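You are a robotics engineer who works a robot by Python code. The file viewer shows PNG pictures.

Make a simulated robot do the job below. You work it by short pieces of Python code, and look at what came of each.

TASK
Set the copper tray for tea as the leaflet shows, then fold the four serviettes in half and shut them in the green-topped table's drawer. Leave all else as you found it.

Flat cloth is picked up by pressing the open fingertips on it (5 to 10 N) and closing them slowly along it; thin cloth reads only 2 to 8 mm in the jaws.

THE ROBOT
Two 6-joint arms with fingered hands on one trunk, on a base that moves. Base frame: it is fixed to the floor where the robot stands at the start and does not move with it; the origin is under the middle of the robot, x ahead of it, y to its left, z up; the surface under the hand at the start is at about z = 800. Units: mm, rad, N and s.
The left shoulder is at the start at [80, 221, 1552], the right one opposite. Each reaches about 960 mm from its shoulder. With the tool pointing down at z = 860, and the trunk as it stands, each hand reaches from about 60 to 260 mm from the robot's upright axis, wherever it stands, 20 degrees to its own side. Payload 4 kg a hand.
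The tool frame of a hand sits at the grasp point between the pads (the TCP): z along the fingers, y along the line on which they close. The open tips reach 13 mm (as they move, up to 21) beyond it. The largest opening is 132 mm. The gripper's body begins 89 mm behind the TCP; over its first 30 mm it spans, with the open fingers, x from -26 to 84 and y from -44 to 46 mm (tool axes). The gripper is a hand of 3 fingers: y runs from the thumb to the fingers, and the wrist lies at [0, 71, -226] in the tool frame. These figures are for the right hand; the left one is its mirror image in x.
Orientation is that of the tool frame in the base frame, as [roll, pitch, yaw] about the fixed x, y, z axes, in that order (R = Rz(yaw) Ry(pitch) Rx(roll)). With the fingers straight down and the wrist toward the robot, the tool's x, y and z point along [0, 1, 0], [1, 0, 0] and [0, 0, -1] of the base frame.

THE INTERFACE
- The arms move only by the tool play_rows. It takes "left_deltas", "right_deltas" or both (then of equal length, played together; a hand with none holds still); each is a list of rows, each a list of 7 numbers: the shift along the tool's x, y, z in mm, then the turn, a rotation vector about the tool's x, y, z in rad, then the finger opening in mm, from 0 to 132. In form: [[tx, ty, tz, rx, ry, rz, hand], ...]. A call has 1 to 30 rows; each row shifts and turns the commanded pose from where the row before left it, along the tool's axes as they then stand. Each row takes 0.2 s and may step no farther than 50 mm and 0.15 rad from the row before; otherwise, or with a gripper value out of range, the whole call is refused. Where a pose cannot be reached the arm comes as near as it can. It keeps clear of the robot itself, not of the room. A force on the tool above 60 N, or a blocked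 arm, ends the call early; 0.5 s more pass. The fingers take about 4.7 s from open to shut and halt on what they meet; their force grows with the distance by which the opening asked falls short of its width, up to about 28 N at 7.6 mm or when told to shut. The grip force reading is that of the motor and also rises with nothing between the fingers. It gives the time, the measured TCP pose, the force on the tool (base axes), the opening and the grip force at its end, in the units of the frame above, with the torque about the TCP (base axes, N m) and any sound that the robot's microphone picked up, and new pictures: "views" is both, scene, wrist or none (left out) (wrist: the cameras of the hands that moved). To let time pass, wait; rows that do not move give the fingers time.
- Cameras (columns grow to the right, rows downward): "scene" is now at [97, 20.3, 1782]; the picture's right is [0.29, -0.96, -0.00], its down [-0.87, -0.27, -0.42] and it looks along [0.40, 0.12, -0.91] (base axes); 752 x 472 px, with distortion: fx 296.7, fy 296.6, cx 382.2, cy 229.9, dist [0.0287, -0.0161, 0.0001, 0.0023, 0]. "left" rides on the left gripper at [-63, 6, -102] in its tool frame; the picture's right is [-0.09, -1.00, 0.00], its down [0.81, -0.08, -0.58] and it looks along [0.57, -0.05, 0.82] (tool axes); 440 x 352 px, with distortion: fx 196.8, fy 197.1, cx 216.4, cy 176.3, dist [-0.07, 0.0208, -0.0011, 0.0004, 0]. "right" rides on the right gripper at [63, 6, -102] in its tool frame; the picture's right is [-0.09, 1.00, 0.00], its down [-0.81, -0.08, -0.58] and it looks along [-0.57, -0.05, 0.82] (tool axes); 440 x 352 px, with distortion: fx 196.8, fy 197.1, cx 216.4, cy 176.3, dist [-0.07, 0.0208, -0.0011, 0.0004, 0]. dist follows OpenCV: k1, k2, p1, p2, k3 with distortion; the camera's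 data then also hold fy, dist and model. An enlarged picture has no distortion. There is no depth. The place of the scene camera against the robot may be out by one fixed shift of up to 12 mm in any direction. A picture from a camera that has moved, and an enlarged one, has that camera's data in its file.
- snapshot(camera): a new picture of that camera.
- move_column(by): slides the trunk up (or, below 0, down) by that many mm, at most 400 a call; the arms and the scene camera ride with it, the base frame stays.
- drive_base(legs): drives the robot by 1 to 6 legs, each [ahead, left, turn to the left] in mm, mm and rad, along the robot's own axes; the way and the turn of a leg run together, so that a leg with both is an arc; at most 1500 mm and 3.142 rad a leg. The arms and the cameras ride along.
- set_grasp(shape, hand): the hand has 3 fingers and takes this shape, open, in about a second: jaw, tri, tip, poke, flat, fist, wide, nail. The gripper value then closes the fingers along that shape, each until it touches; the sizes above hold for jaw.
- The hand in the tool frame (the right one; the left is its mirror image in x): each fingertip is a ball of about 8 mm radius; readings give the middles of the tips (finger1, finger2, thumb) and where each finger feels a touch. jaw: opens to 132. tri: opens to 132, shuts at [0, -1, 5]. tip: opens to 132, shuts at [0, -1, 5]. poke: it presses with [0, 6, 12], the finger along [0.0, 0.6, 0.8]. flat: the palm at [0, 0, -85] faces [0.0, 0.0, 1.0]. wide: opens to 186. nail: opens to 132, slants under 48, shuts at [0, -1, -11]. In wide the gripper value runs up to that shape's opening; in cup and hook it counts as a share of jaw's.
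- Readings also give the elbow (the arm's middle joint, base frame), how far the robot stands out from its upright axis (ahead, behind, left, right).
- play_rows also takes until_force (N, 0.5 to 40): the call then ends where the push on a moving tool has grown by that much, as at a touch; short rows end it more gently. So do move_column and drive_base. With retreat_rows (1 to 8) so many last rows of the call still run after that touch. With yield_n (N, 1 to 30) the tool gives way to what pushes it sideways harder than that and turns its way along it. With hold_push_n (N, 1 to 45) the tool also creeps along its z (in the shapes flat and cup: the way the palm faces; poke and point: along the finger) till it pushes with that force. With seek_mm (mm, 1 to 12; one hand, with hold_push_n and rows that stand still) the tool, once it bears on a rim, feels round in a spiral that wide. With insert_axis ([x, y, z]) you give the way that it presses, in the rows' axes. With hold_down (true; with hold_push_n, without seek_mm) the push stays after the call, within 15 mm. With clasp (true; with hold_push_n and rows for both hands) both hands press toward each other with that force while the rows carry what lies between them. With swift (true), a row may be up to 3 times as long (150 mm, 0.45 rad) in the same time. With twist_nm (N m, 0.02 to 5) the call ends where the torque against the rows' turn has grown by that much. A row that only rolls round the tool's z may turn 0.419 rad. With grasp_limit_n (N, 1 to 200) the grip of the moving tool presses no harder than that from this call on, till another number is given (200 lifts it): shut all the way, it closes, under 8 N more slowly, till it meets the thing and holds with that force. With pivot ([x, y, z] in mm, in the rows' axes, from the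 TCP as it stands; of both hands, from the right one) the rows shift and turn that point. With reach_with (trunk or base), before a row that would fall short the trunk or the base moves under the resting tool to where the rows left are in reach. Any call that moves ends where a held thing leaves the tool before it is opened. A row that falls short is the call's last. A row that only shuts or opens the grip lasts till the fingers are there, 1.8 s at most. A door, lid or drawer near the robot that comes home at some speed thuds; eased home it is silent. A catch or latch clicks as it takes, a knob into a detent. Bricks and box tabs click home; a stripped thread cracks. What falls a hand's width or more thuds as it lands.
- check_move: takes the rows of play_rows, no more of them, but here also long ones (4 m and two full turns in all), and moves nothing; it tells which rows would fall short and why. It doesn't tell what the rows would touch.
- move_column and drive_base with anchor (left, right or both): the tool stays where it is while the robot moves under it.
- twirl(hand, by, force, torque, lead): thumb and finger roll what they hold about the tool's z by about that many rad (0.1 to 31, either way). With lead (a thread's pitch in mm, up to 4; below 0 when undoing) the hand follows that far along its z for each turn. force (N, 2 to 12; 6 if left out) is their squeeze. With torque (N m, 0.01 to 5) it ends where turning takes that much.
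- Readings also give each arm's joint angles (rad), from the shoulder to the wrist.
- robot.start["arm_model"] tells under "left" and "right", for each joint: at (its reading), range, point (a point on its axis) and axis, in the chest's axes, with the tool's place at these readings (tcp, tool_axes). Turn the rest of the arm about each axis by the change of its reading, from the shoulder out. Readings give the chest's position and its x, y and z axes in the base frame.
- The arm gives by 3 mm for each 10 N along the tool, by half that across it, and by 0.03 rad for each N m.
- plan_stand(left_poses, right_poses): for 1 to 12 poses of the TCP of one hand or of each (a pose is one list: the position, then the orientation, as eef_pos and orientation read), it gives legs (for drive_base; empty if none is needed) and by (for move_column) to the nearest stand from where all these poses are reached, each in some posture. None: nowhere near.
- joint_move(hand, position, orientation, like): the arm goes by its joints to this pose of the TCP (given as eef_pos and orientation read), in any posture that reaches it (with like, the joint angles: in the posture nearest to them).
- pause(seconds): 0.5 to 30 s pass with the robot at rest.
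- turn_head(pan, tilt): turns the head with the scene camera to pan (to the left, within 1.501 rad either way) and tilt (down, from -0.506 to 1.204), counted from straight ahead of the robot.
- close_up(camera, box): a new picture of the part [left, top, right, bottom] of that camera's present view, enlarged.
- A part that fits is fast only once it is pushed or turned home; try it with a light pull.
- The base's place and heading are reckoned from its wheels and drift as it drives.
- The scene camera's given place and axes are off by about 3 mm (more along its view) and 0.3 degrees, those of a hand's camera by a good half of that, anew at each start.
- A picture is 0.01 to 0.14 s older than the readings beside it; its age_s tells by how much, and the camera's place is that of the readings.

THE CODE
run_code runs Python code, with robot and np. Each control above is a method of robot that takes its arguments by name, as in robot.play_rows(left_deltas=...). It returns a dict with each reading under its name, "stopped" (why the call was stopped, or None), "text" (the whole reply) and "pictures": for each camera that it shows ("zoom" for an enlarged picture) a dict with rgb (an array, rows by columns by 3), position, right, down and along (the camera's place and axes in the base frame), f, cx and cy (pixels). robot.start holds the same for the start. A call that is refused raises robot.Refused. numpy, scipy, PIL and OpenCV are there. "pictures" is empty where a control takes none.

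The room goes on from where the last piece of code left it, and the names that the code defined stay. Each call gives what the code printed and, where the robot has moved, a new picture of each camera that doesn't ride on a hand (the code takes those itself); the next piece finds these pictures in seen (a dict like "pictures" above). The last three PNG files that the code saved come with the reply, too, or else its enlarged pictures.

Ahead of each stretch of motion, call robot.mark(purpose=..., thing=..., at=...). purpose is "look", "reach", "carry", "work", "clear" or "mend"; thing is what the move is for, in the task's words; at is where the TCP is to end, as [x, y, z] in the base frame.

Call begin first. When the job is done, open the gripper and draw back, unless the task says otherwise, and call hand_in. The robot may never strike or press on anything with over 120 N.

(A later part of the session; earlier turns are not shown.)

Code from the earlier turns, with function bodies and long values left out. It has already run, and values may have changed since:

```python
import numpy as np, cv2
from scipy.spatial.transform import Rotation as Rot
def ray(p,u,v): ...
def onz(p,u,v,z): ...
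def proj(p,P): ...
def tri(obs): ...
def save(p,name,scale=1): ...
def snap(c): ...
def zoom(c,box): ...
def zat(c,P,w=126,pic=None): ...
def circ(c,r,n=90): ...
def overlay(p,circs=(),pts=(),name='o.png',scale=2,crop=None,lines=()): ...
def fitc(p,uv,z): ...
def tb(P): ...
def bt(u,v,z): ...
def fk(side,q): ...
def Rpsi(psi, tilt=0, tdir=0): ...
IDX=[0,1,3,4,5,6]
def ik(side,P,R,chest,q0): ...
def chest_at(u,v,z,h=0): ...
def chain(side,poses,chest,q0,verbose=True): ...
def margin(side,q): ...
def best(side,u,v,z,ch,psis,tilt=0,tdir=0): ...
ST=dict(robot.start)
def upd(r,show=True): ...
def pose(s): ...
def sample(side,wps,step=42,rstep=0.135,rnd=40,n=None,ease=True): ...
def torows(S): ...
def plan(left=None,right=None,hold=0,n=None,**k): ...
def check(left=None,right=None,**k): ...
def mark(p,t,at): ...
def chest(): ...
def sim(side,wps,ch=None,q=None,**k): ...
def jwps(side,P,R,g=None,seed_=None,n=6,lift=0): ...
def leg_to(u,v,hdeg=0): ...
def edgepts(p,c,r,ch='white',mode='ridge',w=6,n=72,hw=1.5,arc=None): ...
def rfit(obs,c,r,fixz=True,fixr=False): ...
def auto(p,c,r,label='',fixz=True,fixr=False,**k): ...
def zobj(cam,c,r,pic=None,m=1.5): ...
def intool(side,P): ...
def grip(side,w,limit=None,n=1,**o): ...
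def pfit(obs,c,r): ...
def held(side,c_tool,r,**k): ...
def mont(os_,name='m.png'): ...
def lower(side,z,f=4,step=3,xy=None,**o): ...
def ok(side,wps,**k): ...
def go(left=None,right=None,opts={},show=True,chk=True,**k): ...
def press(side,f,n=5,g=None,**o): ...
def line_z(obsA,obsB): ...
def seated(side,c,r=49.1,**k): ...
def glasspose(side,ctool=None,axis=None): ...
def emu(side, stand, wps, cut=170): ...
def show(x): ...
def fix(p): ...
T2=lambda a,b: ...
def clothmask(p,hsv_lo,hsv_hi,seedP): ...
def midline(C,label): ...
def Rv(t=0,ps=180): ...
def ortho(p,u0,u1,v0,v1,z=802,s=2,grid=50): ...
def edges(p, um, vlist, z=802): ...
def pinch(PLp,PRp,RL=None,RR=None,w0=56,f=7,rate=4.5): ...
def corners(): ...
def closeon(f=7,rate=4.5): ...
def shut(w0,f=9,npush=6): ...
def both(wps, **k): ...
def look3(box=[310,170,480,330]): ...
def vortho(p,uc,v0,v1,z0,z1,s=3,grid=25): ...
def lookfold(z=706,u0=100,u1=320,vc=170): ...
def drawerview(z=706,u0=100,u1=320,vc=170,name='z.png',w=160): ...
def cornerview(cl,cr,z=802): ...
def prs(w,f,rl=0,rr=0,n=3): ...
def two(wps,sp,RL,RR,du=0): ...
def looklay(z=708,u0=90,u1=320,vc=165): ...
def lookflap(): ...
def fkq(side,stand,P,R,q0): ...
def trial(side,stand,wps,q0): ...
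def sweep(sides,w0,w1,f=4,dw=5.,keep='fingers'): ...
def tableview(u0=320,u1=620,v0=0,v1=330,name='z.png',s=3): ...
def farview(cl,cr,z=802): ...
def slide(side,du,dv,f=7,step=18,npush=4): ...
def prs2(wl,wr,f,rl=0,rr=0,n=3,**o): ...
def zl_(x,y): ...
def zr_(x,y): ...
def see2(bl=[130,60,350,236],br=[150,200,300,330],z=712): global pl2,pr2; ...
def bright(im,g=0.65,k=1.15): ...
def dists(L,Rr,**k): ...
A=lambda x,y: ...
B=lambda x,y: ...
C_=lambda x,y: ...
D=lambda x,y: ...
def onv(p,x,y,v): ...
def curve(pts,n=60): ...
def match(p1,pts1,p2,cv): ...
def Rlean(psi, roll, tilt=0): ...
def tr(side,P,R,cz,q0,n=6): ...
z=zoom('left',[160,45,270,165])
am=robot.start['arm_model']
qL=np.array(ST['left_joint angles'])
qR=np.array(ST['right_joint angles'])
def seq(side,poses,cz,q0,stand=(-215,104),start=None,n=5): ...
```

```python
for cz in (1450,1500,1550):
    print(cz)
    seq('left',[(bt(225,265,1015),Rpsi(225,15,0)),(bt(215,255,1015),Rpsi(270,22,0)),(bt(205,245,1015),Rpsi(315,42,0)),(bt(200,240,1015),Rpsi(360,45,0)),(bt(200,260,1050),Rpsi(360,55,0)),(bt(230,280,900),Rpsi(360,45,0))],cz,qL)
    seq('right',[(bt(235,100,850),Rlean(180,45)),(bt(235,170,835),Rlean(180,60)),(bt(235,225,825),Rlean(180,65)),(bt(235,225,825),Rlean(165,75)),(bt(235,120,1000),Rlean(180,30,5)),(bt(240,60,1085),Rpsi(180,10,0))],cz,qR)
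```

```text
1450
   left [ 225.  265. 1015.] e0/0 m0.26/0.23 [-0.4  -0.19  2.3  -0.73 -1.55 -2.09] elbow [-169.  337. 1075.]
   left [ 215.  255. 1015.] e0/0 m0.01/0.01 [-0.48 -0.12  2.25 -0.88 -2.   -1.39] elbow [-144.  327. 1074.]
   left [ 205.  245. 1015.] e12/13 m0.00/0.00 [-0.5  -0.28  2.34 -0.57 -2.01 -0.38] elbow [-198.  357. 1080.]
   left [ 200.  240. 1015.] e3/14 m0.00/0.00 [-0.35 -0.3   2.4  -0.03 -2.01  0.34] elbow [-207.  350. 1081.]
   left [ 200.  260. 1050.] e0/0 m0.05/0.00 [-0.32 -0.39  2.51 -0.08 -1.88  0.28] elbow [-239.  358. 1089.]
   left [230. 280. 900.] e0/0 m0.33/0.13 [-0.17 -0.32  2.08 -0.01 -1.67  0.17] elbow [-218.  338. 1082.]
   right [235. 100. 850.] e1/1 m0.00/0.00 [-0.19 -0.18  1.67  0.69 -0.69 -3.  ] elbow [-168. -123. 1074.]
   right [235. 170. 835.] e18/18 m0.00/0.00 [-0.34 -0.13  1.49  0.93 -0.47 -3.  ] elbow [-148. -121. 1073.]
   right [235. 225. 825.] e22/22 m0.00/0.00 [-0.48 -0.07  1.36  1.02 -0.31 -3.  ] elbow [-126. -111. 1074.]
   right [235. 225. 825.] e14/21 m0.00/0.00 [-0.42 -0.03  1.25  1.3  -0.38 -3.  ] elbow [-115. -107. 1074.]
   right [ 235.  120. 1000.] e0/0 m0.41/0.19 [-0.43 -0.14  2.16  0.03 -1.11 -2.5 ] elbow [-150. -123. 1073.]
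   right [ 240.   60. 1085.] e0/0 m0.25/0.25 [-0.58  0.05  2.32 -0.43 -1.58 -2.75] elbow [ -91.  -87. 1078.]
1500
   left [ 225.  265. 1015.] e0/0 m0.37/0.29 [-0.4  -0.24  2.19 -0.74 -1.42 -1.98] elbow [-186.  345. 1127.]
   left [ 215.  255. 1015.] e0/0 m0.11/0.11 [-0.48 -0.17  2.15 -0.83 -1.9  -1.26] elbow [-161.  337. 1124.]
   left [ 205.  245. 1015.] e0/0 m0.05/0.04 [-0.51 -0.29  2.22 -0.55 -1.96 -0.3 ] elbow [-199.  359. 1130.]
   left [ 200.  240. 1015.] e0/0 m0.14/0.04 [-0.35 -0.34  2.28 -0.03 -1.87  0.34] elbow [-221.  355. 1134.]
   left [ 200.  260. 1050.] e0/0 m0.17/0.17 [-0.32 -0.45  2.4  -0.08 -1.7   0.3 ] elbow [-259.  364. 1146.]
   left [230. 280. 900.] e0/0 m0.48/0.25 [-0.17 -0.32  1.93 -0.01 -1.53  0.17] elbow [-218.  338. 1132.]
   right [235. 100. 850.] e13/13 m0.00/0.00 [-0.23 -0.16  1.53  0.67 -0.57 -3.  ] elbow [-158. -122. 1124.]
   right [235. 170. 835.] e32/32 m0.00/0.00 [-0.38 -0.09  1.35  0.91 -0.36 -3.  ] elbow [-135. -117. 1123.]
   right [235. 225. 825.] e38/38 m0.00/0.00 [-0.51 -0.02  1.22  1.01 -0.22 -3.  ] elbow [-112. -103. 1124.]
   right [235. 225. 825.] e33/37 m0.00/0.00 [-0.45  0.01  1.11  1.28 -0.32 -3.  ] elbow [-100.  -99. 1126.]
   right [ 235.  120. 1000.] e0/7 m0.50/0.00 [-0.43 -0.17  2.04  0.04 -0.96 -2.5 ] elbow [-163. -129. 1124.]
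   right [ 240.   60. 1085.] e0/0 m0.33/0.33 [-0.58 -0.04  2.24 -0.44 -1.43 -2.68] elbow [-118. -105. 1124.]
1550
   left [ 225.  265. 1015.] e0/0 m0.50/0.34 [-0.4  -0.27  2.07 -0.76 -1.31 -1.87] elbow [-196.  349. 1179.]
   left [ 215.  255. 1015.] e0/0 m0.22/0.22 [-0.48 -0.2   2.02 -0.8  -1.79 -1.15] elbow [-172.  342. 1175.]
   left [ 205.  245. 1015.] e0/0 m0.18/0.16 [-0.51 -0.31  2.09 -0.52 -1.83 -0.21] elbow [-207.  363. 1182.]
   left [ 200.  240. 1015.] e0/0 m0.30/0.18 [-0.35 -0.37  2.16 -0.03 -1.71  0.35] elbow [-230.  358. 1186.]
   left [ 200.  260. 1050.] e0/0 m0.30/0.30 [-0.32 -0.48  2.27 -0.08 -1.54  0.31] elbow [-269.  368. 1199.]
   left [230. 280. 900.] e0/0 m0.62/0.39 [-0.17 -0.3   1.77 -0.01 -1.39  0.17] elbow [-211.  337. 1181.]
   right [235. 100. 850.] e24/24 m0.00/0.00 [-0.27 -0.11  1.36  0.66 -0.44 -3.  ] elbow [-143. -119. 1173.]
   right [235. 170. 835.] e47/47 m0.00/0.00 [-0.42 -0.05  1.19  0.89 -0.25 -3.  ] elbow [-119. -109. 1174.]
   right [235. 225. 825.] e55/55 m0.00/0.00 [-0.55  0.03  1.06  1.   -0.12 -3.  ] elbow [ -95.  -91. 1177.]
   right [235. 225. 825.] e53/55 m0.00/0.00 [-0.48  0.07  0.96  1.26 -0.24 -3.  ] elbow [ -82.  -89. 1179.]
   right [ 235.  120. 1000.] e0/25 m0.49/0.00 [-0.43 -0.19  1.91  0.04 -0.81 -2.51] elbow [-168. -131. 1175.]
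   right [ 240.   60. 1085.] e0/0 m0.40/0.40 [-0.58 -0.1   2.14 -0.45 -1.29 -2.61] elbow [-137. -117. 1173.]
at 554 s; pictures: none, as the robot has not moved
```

```python
def ikq(side,P,R,cz,q0,stand=(-215,104)):
    q=np.array(q0,float)
    for _ in range(2): q,e,pts=ik(side,P,R,chest_at(stand[0],stand[1],cz),q)
    return q,e,margin(side,q)
q0l=np.array([-0.45,-0.1,0,2.0,-0.7,-1.8,-0.9]);q0r=np.array([-0.9,-0.05,0,1.4,-0.8,-1.2,-0.8])
for cz in (1480,1540,1580):
  for psi in (270,290,310,330):
    for (u,v,z) in ((220,220,1020),):
        best=None
        for t in (5,10,15,20,25,30,35,40):
            q,e,m=ikq('left',bt(u,v,z),Rpsi(psi,t,0),cz,q0l)
            if e<1 and m>0.08: best=(t,round(m,2));break
        off=Rot.from_euler('z',np.radians(psi-180)).apply([-21,22,-193])
        s=''
        for tr_ in (55,70,85):
            q,e,m=ikq('right',bt(u+off[0],v+off[1],z+off[2]+10),Rpsi(psi-180,tr_,psi-270),cz,q0r)
            s+=' | t%d e%.0f m%.2f q5 %.2f q6 %.2f'%(tr_,e,m,q[5],q[6])
        print(cz,psi,(u,v,z),'left tilt',best,s)
```

```text
1480 270 (220, 220, 1020) left tilt (30, np.float64(0.09))  | t55 e0 m0.24 q5 -1.77 q6 0.09 | t70 e0 m0.24 q5 -1.76 q6 0.44 | t85 e14 m-0.02 q5 -1.73 q6 0.87
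1480 290 (220, 220, 1020) left tilt None  | t55 e0 m0.52 q5 -1.45 q6 -0.14 | t70 e0 m0.42 q5 -1.45 q6 0.24 | t85 e0 m0.22 q5 -1.53 q6 0.68
1480 310 (220, 220, 1020) left tilt None  | t55 e0 m0.59 q5 -0.99 q6 -0.35 | t70 e0 m0.50 q5 -0.97 q6 0.17 | t85 e0 m0.34 q5 -1.10 q6 0.69
1480 330 (220, 220, 1020) left tilt None  | t55 e0 m0.60 q5 -0.46 q6 -0.67 | t70 e0 m0.51 q5 -0.40 q6 0.39 | t85 e0 m0.23 q5 -0.68 q6 1.13
1540 270 (220, 220, 1020) left tilt (20, np.float64(0.1))  | t55 e0 m0.17 q5 -1.61 q6 0.33 | t70 e17 m-0.02 q5 -1.55 q6 0.70 | t85 e47 m-0.02 q5 -1.59 q6 0.86
1540 290 (220, 220, 1020) left tilt (35, np.float64(0.11))  | t55 e0 m0.36 q5 -1.36 q6 0.06 | t70 e0 m0.18 q5 -1.39 q6 0.52 | t85 e22 m-0.02 q5 -1.43 q6 0.93
1540 310 (220, 220, 1020) left tilt (40, np.float64(0.09))  | t55 e0 m0.44 q5 -0.94 q6 -0.12 | t70 e0 m0.31 q5 -0.99 q6 0.45 | t85 e6 m-0.02 q5 -1.24 q6 1.09
1540 330 (220, 220, 1020) left tilt None  | t55 e0 m0.46 q5 -0.41 q6 -0.21 | t70 e0 m0.34 q5 -0.54 q6 0.79 | t85 e3 m-0.02 q5 -1.06 q6 1.36
1580 270 (220, 220, 1020) left tilt (15, np.float64(0.13))  | t55 e14 m-0.02 q5 -1.42 q6 0.50 | t70 e40 m-0.02 q5 -1.45 q6 0.70 | t85 e70 m-0.02 q5 -1.49 q6 0.85
1580 290 (220, 220, 1020) left tilt (30, np.float64(0.13))  | t55 e0 m0.19 q5 -1.28 q6 0.25 | t70 e15 m-0.02 q5 -1.29 q6 0.73 | t85 e47 m-0.02 q5 -1.34 q6 0.92
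1580 310 (220, 220, 1020) left tilt (35, np.float64(0.11))  | t55 e0 m0.32 q5 -0.91 q6 0.08 | t70 e0 m0.07 q5 -1.05 q6 0.77 | t85 e32 m-0.02 q5 -1.15 q6 1.06
1580 330 (220, 220, 1020) left tilt (40, np.float64(0.17))  | t55 e0 m0.34 q5 -0.44 q6 0.16 | t70 e0 m0.13 q5 -0.73 q6 1.02 | t85 e29 m-0.02 q5 -0.99 q6 1.31
at 554 s; pictures: none, as the robot has not moved
```

```python
for cz in (1520,1550):
  for psi in (275,285):
    for td in (-60,-40,-20,0):
        for t in (10,15,20,25,30,35,40):
            q,e,m=ikq('left',bt(220,215,1030),Rpsi(psi,t,td),cz,q0l)
            if e<1 and m>0.08: print(cz,psi,td,t,round(m,2));break
    off=Rot.from_euler('z',np.radians(psi-180)).apply([-21,22,-193])
    print('  right',[ (tr_,round(ikq('right',bt(230+off[0],215+off[1],1045+off[2]),Rpsi(psi-185,tr_,psi-275),cz,q0r)[2],2)) for tr_ in (55,65,75)])
```

```text
1520 275 -60 30 0.12
1520 275 -40 25 0.1
1520 275 -20 25 0.1
1520 275 0 30 0.09
  right [(55, np.float64(0.32)), (65, np.float64(0.21)), (75, np.float64(-0.02))]
1520 285 -60 35 0.09
1520 285 -40 30 0.09
1520 285 -20 30 0.09
1520 285 0 40 0.13
  right [(55, np.float64(0.4)), (65, np.float64(0.32)), (75, np.float64(0.17))]
1550 275 -60 25 0.13
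1550 275 -40 20 0.1
1550 275 -20 20 0.09
1550 275 0 25 0.1
  right [(55, np.float64(0.2)), (65, np.float64(-0.02)), (75, np.float64(-0.02))]
1550 285 -60 30 0.1
1550 285 -40 25 0.08
1550 285 -20 30 0.17
1550 285 0 35 0.13
  right [(55, np.float64(0.31)), (65, np.float64(0.18)), (75, np.float64(-0.02))]
at 554 s; pictures: none, as the robot has not moved
```

```python
mark('mend','orange serviette',bt(220,215,1032))
r=robot.move_column(by=170,anchor='left');upd(r);print(r['chest position'])
L=[(bt(230,250,1022),Rpsi(230,14,-15),0),(bt(220,215,1032),Rpsi(283,30,-30),0)]
Rr=[(bt(170,85,945),Rpsi(140,35,30),44),(bt(125,160,892),Rpsi(98,62,8),44)]
check(L,Rr);dists(L,Rr)
```

```text
t 557.4 stopped: None
  left [ 235.9  268.2 1012. ] psi -179.9 tilt 9.0 w 0.0 gf 27.8 F [0.4, 0.7, -0.3]
  right [ 240.1   74.9 1019.5] psi 179.9 tilt 25.0 w 43.2 gf 0.1 F [-1.0, -1.5, -0.3]
[-193.9, 142.2, 1519.9]
15 rows: every row is in reach
left fingertips at the last pose, as now bent (base frame): [[245.0, 167.0, 1024.0], [267.0, 169.0, 1033.0], [255.0, 176.0, 1027.0]]
right fingertips at the last pose, as now bent (base frame): [[150.0, 166.0, 879.0], [161.0, 166.0, 901.0], [153.0, 106.0, 890.0]]
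[193, 191, 188, 185, 184, 185, 187, 188, 185, 180, 175, 172, 172, 173, 176, 178]
at 557 s; pictures: scene
```

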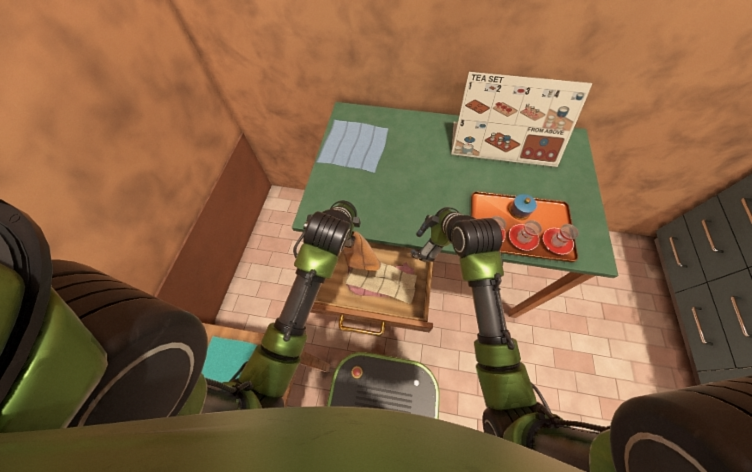

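```python
mark('mend','orange serviette',bt(125,160,892))
go(L,Rr,hold=2)
pl=snap('left');pr=snap('right')
save(bright(np.hstack([pl['rgb'],pr['rgb']]),0.75,1.05),'m.png',2);save(zoom('scene',[290,190,450,330]),'z.png',1.3)
```

```text
t 560.9 stopped: None
  left [ 219.8  214.6 1032.2] psi -81.2 tilt 30.1 w 0.0 gf 27.8 F [0.5, 0.1, 0.4]
  right [125.2 160.7 893. ] psi 98.1 tilt 62.4 w 43.2 gf 0.0 F [0.0, -1.2, -0.8]
at 561 s; pictures: scene, m.png, z.png
```

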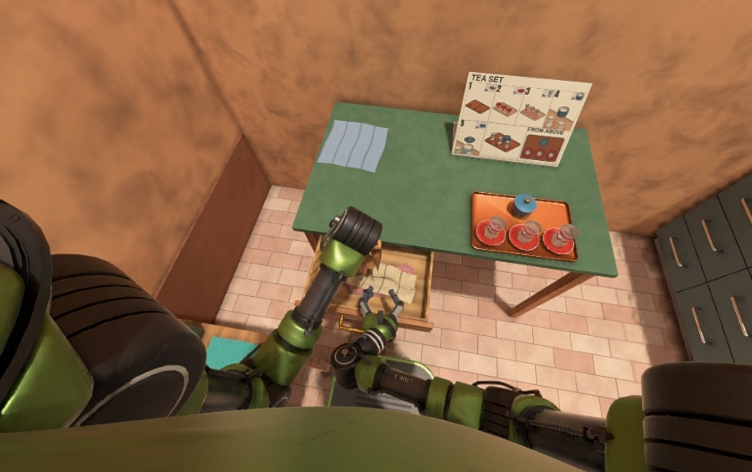

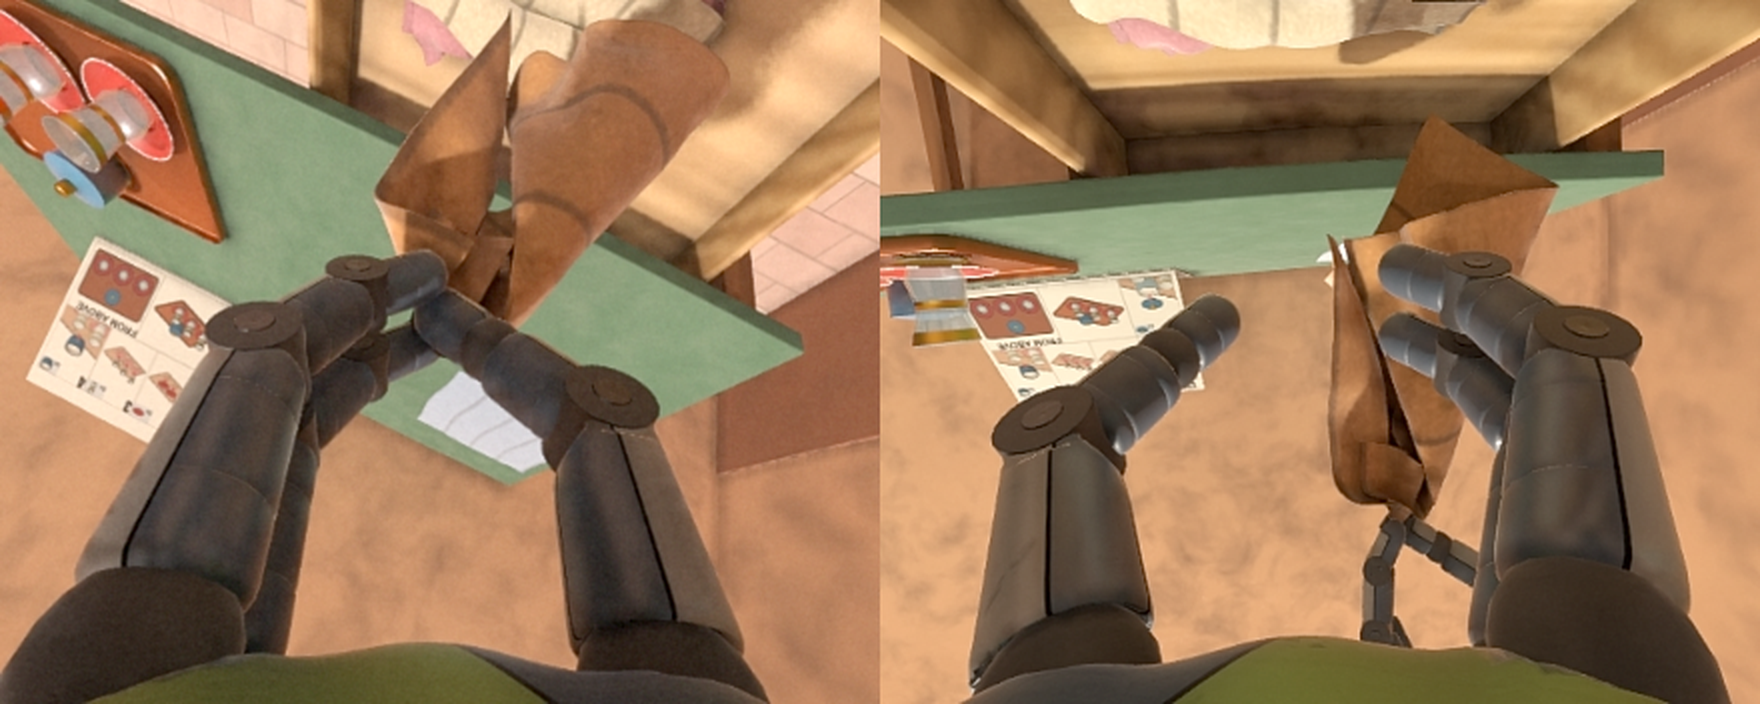

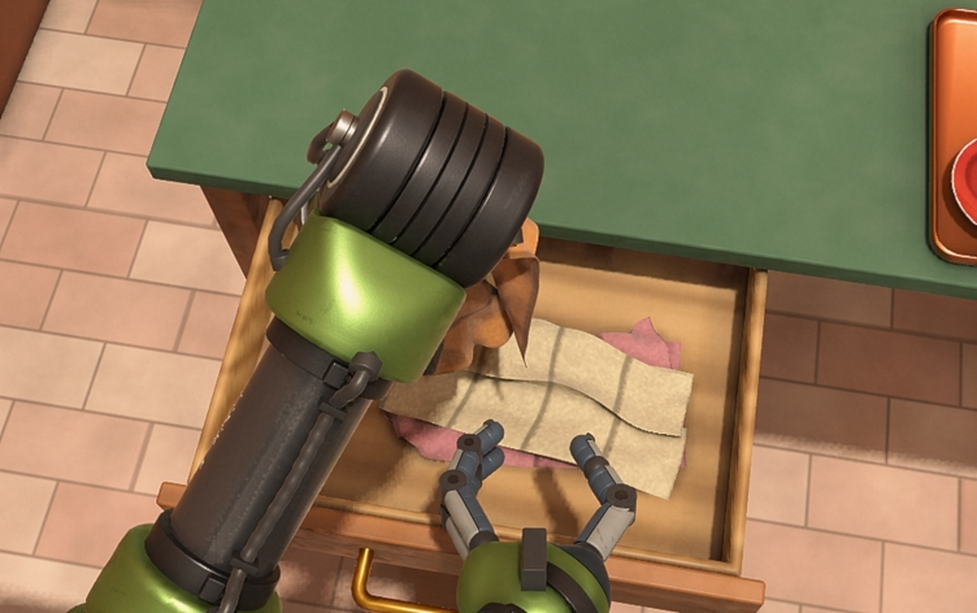

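```python
zr=zoom('right',[195,45,355,275]);zl=zoom('left',[170,0,380,170]);zs=fix(zoom('scene',[350,220,400,270]))
save(bright(zr['rgb'],0.65,1.1),'a.png',2);save(bright(zl['rgb'],0.65,1.1),'b.png',2);save(zs,'z.png',1)
print(zr['rgb'].shape,zl['rgb'].shape,zs['rgb'].shape)
X,e=tri([(pl,255,7),(pr,225,117.5)]);print(tb(X),e)
```

```text
(351, 440, 3) (351, 440, 3) (472, 752, 3)
[194.1 178.8 855.2] [0.0, 0.0]
at 561 s; pictures: a.png, b.png, z.png
```

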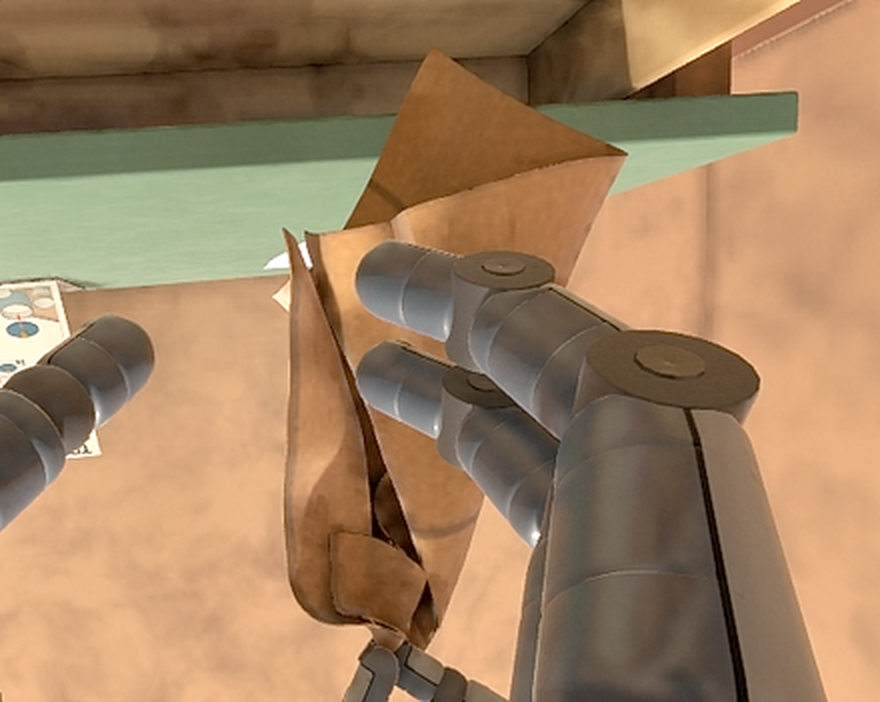

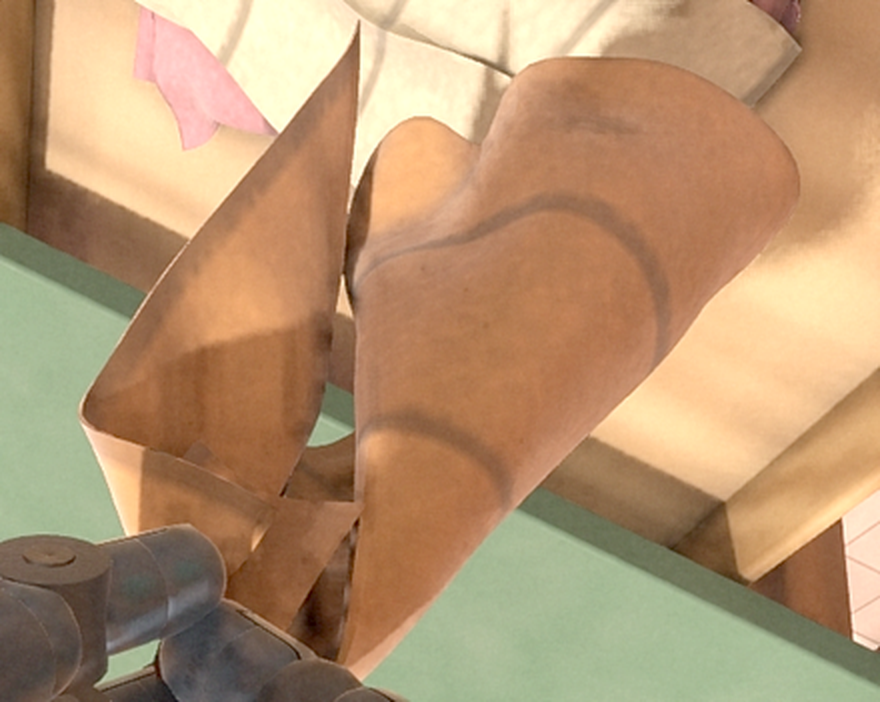

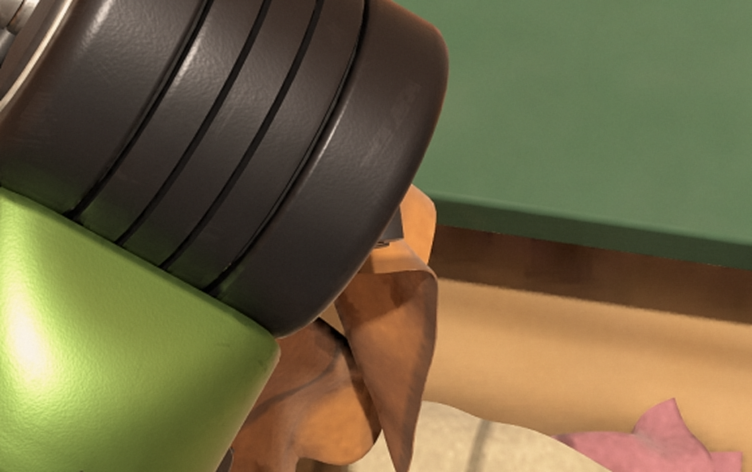

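```python
BL,e=tri([(zl,358/2,20/2),(zr,285/2,228/2),(zs,407,472)]);print(tb(BL),e)
BL,e=tri([(zl,358/2,20/2),(zr,285/2,228/2)]);print(tb(BL),e)
cv=curve(np.array([(285,228),(290,262),(290,320),(287,400),(285,500),(289,570),(300,605)])/2,200)
match(zl,np.array([(335,68),(300,108),(250,170),(190,245),(130,325),(82,410)])/2,zr,cv)
print('bottom edge')
cv=curve([(407,472),(415,425),(428,375),(436,330),(437,290)],200)
match(zl,np.array([(335,68),(300,108),(250,170)])/2,zs,cv)
cv=curve([(397,472),(385,435),(365,385),(345,330),(335,300)],200)
match(zl,np.array([(358,80),(352,170),(340,270),(328,370)])/2,zs,cv)
print('flank')
cv=curve(np.array([(305,232),(350,228),(395,215),(480,185),(560,162),(626,153)])/2,200)
match(zl,np.array([(347,260),(360,175),(420,118),(478,145),(520,72),(620,60),(760,115),(800,185)])/2,zr,cv)
```

```text
[195.8 181.3 855.8] [5.8, 2.3, 7.1]
[190.6 178.7 855.5] [0.3, 0.3]
(np.float64(167.5), np.float64(34.0)) [196.1 179.6 869.9] 0.0
(np.float64(150.0), np.float64(54.0)) [198.7 178.2 890.5] 0.0
(np.float64(125.0), np.float64(85.0)) [203.9 176.1 914.5] 0.0
(np.float64(95.0), np.float64(122.5)) [209.3 174.2 941.3] 0.1
(np.float64(65.0), np.float64(162.5)) [213.1 173.4 968.2] 0.0
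(np.float64(41.0), np.float64(205.0)) [214.3 176.3 993.8] 0.1
bottom edge
(np.float64(167.5), np.float64(34.0)) [188.6 183.4 892.2] 0.0
(np.float64(150.0), np.float64(54.0)) [191.  182.2 910.6] 0.1
(np.float64(125.0), np.float64(85.0)) [196.  180.2 931.8] 0.0
(np.float64(179.0), np.float64(40.0)) [191.8 187.8 883.3] 0.0
(np.float64(176.0), np.float64(85.0)) [203.1 195.  895.6] 0.1
(np.float64(170.0), np.float64(135.0)) [211.9 203.1 919.7] 0.0
(np.float64(164.0), np.float64(185.0)) [221.7 210.6 940. ] 0.0
flank
(np.float64(173.5), np.float64(130.0)) [244.8 197.7 848.8] 0.1
(np.float64(180.0), np.float64(87.5)) [221.3 192.5 852.5] 0.0
(np.float64(210.0), np.float64(59.0)) [202.7 202.1 855.1] 0.1
(np.float64(239.0), np.float64(72.5)) [203.6 218.7 851.8] 0.1
(np.float64(260.0), np.float64(36.0)) [186.8 220.2 852.8] 0.1
(np.float64(310.0), np.float64(30.0)) [178.4 240.  848.5] 0.0
(np.float64(380.0), np.float64(57.5)) [177.8 275.9 843.2] 0.1
(np.float64(400.0), np.float64(92.5)) [187.6 294.  840. ] 1.8
at 561 s; pictures: none, as the robot has not moved
```

```python
e1=bt(198.7,178.2,890.5)-BL;e1/=np.linalg.norm(e1)
for x,y in [(359,50),(358,80),(355,130),(352,170),(345,230),(340,270),(328,370)]:
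    o,d=ray(zl,x/2,y/2);t=((BL-o)@e1)/(d@e1);Pp=o+d*t;print(tb(Pp),proj(zr,Pp)*2)
print(ST['right_fingertips'],ST['right_shape'])
```

```text
[196.  181.3 854.3] [[291.3 226.3]]
[202.  183.3 852.9] [[294.1 224.9]]
[213.  186.6 850.4] [[297.8 222.7]]
[222.8 189.4 848.2] [[300.3 221. ]]
[239.6 193.2 844.3] [[302.  218.5]]
[252.3 196.1 841.4] [[302.9 216.8]]
[290.7 204.8 832.6] [[305.6 212.6]]
[[11.4, 29.2, 4.4], [-12.1, 29.0, 5.2], [-0.8, -31.1, 3.5]] jaw
at 561 s; pictures: none, as the robot has not moved
```

```python
Rg=Rpsi(105,62,15);Cc=bt(207.5,183,872.5)-3*Rg[:,1];Pg=Cc-4*Rg[:,2]
mark('reach','orange serviette',Pg)
go(right=[(Pg-42*Rg[:,2],Rg,21),(Pg,Rg,21)],step=18,rnd=10,hold=2)
pl=snap('left');pr=snap('right')
zr=zoom('right',[160,90,320,220]);zl=zoom('left',[190,0,330,110])
save(bright(np.hstack([pl['rgb'],pr['rgb']]),0.75,1.05),'m.png',2);save(bright(np.hstack([zl['rgb'],zr['rgb']]),0.7,1.05),'o.png',2)
```

```text
t 563.2 stopped: None
  left [ 220.   214.6 1032.2] psi -81.3 tilt 30.1 w 0.0 gf 28.0 F [0.3, 0.4, 0.3]
  right [204.8 178.9 873.8] psi 105.1 tilt 61.8 w 21.1 gf 0.1 F [-0.1, -1.3, -0.6]
at 563 s; pictures: scene, m.png, o.png
```

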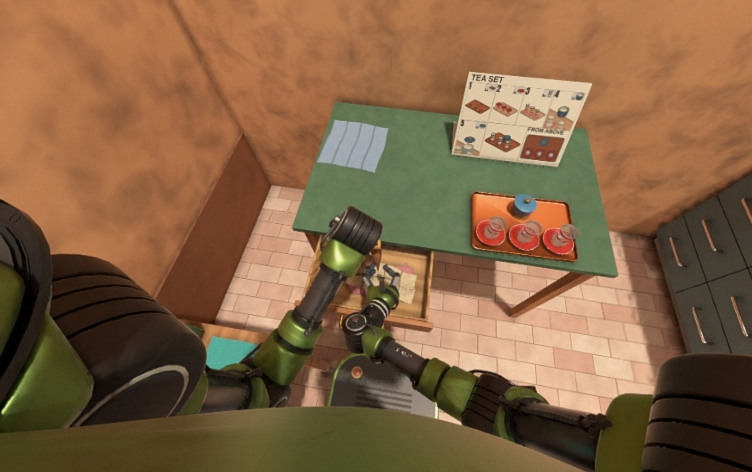

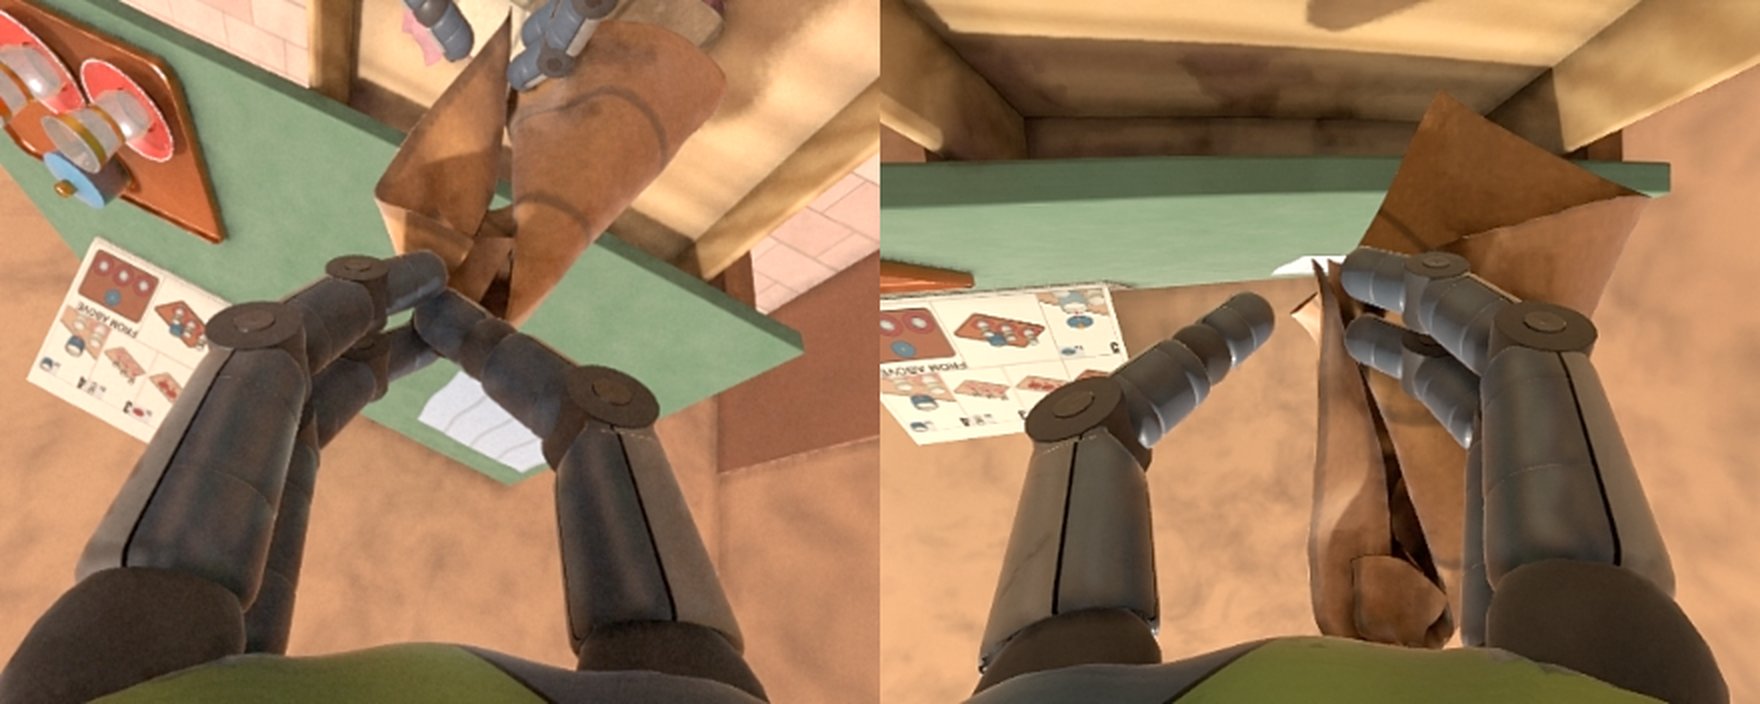

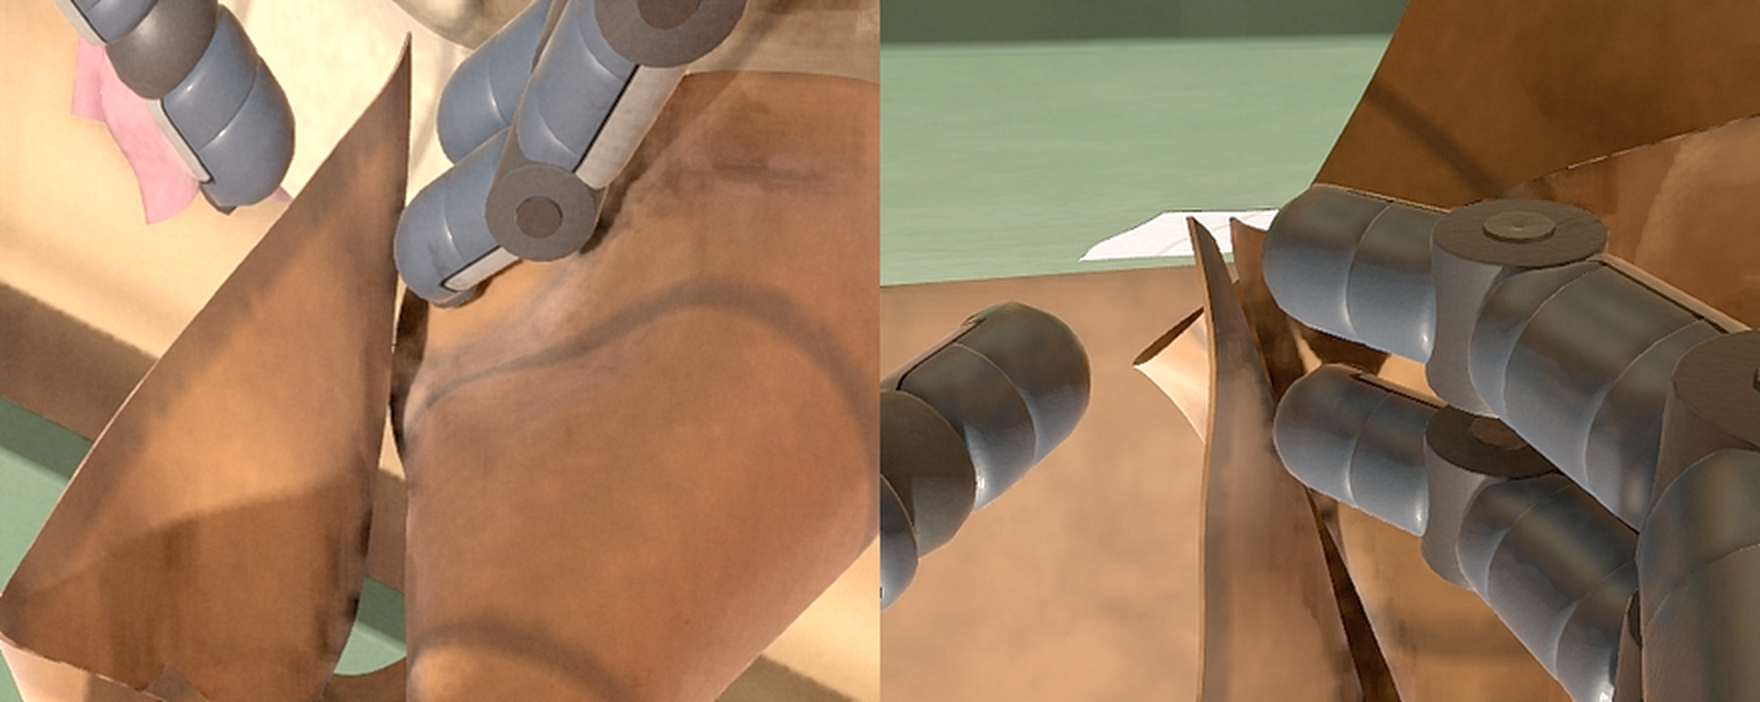

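```python
mark('reach','orange serviette',Pg)
grip('right',0,n=2)
pl=snap('left');pr=snap('right')
zr=zoom('right',[160,90,320,220]);zl=zoom('left',[190,0,330,110])
save(bright(np.hstack([zl['rgb'],zr['rgb']]),0.7,1.05),'o.png',2)
print(ST['right_joint angles'],ST['left_joint angles'])
```

```text
t 566.0 stopped: None
  left [ 220.   214.8 1031.9] psi -81.3 tilt 30.0 w 0.0 gf 28.1 F [0.2, -0.2, -1.0]
  right [204.7 178.8 873.7] psi 105.1 tilt 61.8 w 0.0 gf 28.5 F [0.2, -0.7, 0.3]
[[11.9, 0.4, 4.8], [-12.7, 2.0, 6.0], [0.0, -3.3, 1.9]]
[-1.169, -0.014, 0.0, 1.199, -1.194, -1.522, 0.063] [-0.428, -0.183, 0.0, 2.183, -0.513, -1.895, -0.983]
at 566 s; pictures: scene, o.png
```

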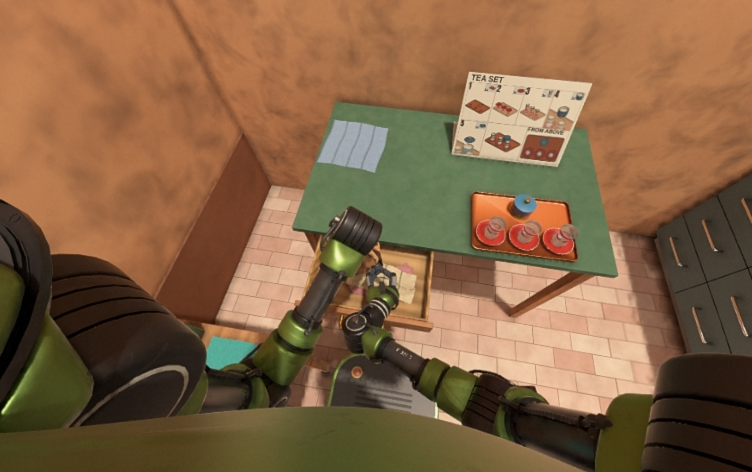

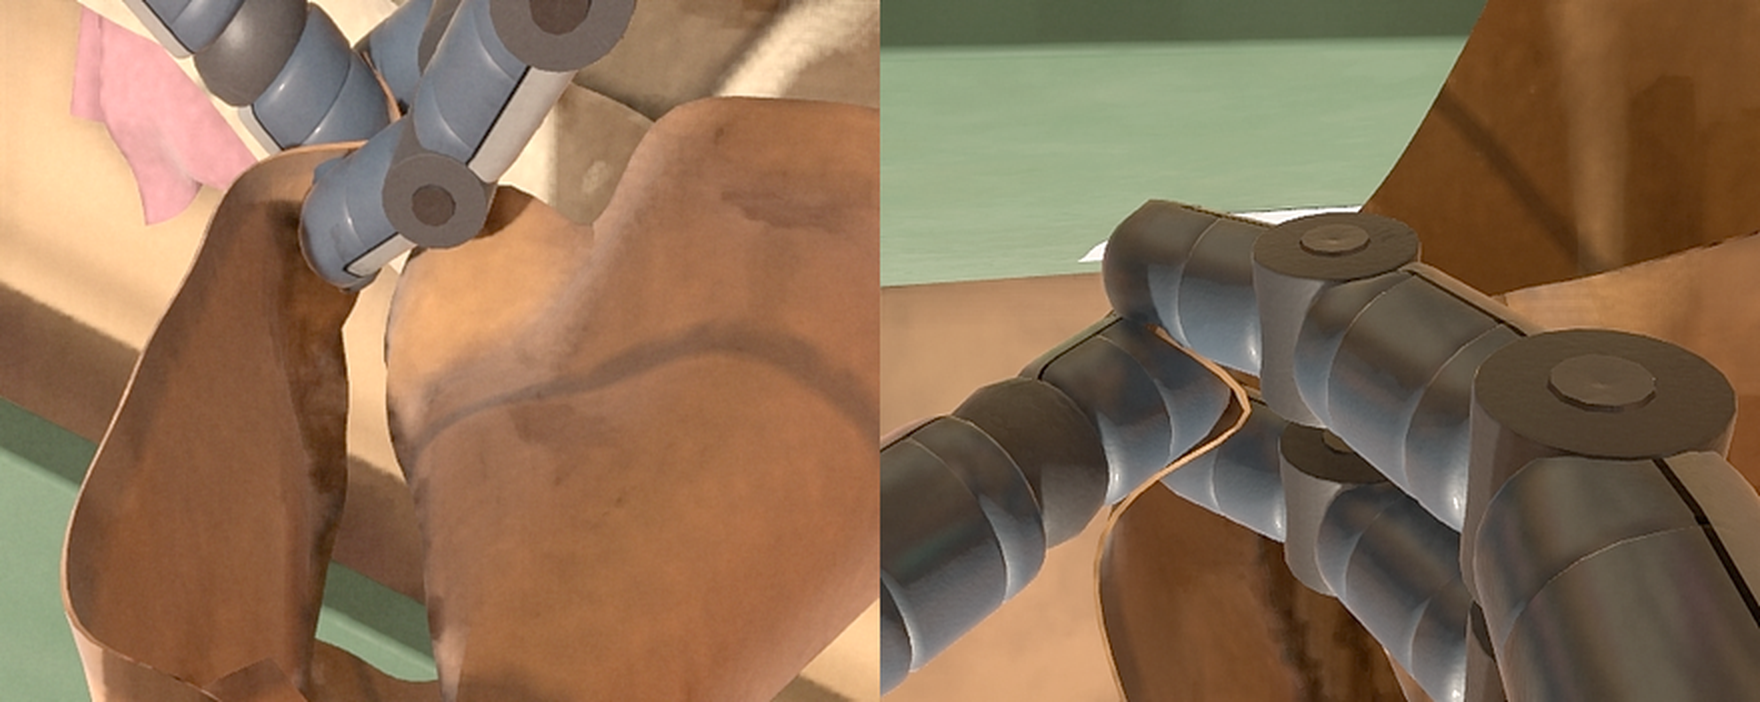

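```python
L=[(bt(228,240,1028),Rpsi(286,33,-42),0),(bt(236,256,1015),Rpsi(288,36,-52),0),(bt(240,258,1000),Rpsi(290,38,-58),0)]
Rr=[(bt(205,138,925),Rpsi(130,48,22),0),(bt(222,108,1005),Rpsi(152,34,10),0),(bt(240,125,1080),Rpsi(172,28,0),0)]
check(L,Rr);dists(L,Rr)
qL=np.array(ST['left_joint angles']);qR=np.array(ST['right_joint angles'])
seq('left',[w[:2] for w in L],1520,qL);seq('right',[w[:2] for w in Rr],1520,qR)
```

```text
12 rows: every row is in reach
left fingertips at the last pose, as now bent (base frame): [[271.0, 204.0, 997.0], [294.0, 210.0, 1000.0], [281.0, 214.0, 996.0]]
right fingertips at the last pose, as now bent (base frame): [[256.0, 70.0, 1074.0], [262.0, 94.0, 1074.0], [261.0, 81.0, 1079.0]]
[163, 158, 150, 146, 143, 139, 137, 139, 143, 144, 145, 150, 155]
   left [ 228.  240. 1028.] e0/0 m0.17/0.13 [-0.22 -0.19  2.18 -0.33 -1.84 -1.08] elbow [-171.  332. 1145.]
   left [ 236.  256. 1015.] e0/0 m0.20/0.18 [-0.07 -0.17  2.12 -0.18 -1.81 -1.17] elbow [-162.  326. 1144.]
   left [ 240.  258. 1000.] e0/0 m0.20/0.20 [-0.01 -0.14  2.04 -0.09 -1.8  -1.19] elbow [-153.  324. 1144.]
   right [205. 138. 925.] e0/0 m0.68/0.52 [-1.03 -0.21  1.64 -1.22 -1.33 -0.65] elbow [-160. -154. 1146.]
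   right [ 222.  108. 1005.] e0/0 m0.63/0.63 [-0.92 -0.22  1.94 -1.13 -1.27 -1.49] elbow [-164. -152. 1146.]
   right [ 240.  125. 1080.] e0/0 m0.48/0.48 [-0.88 -0.1   2.08 -0.94 -1.24 -2.14] elbow [-138. -118. 1143.]
at 567 s; pictures: scene
```

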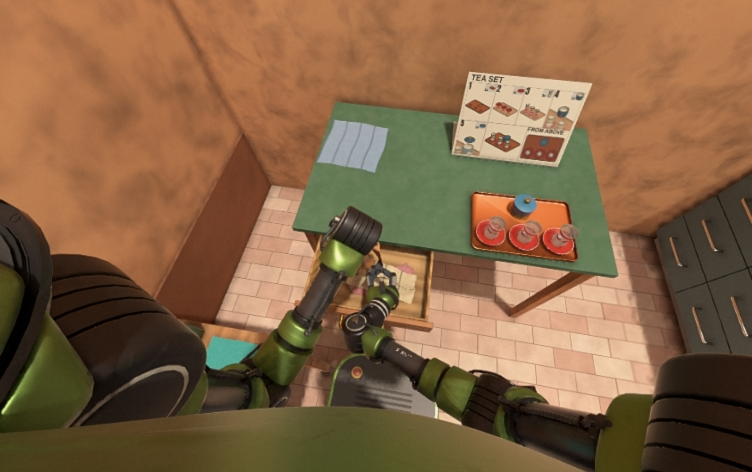

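```python
mark('mend','orange serviette',bt(240,125,1080))
go(L,Rr,hold=2,step=32,rstep=0.11)
pl=snap('left');pr=snap('right')
save(bright(np.hstack([pl['rgb'],pr['rgb']]),0.75,1.05),'m.png',2);save(zoom('scene',[290,190,450,330]),'z.png',1.3)
```

```text
t 570.3 stopped: None
  left [ 240.   257.9 1001. ] psi -73.2 tilt 37.9 w 0.0 gf 27.9 F [0.0, -1.9, 1.4]
  right [ 239.7  125.7 1079.2] psi 170.6 tilt 27.9 w 0.0 gf 28.2 F [0.6, 1.2, -1.8]
at 571 s; pictures: scene, m.png, z.png
```

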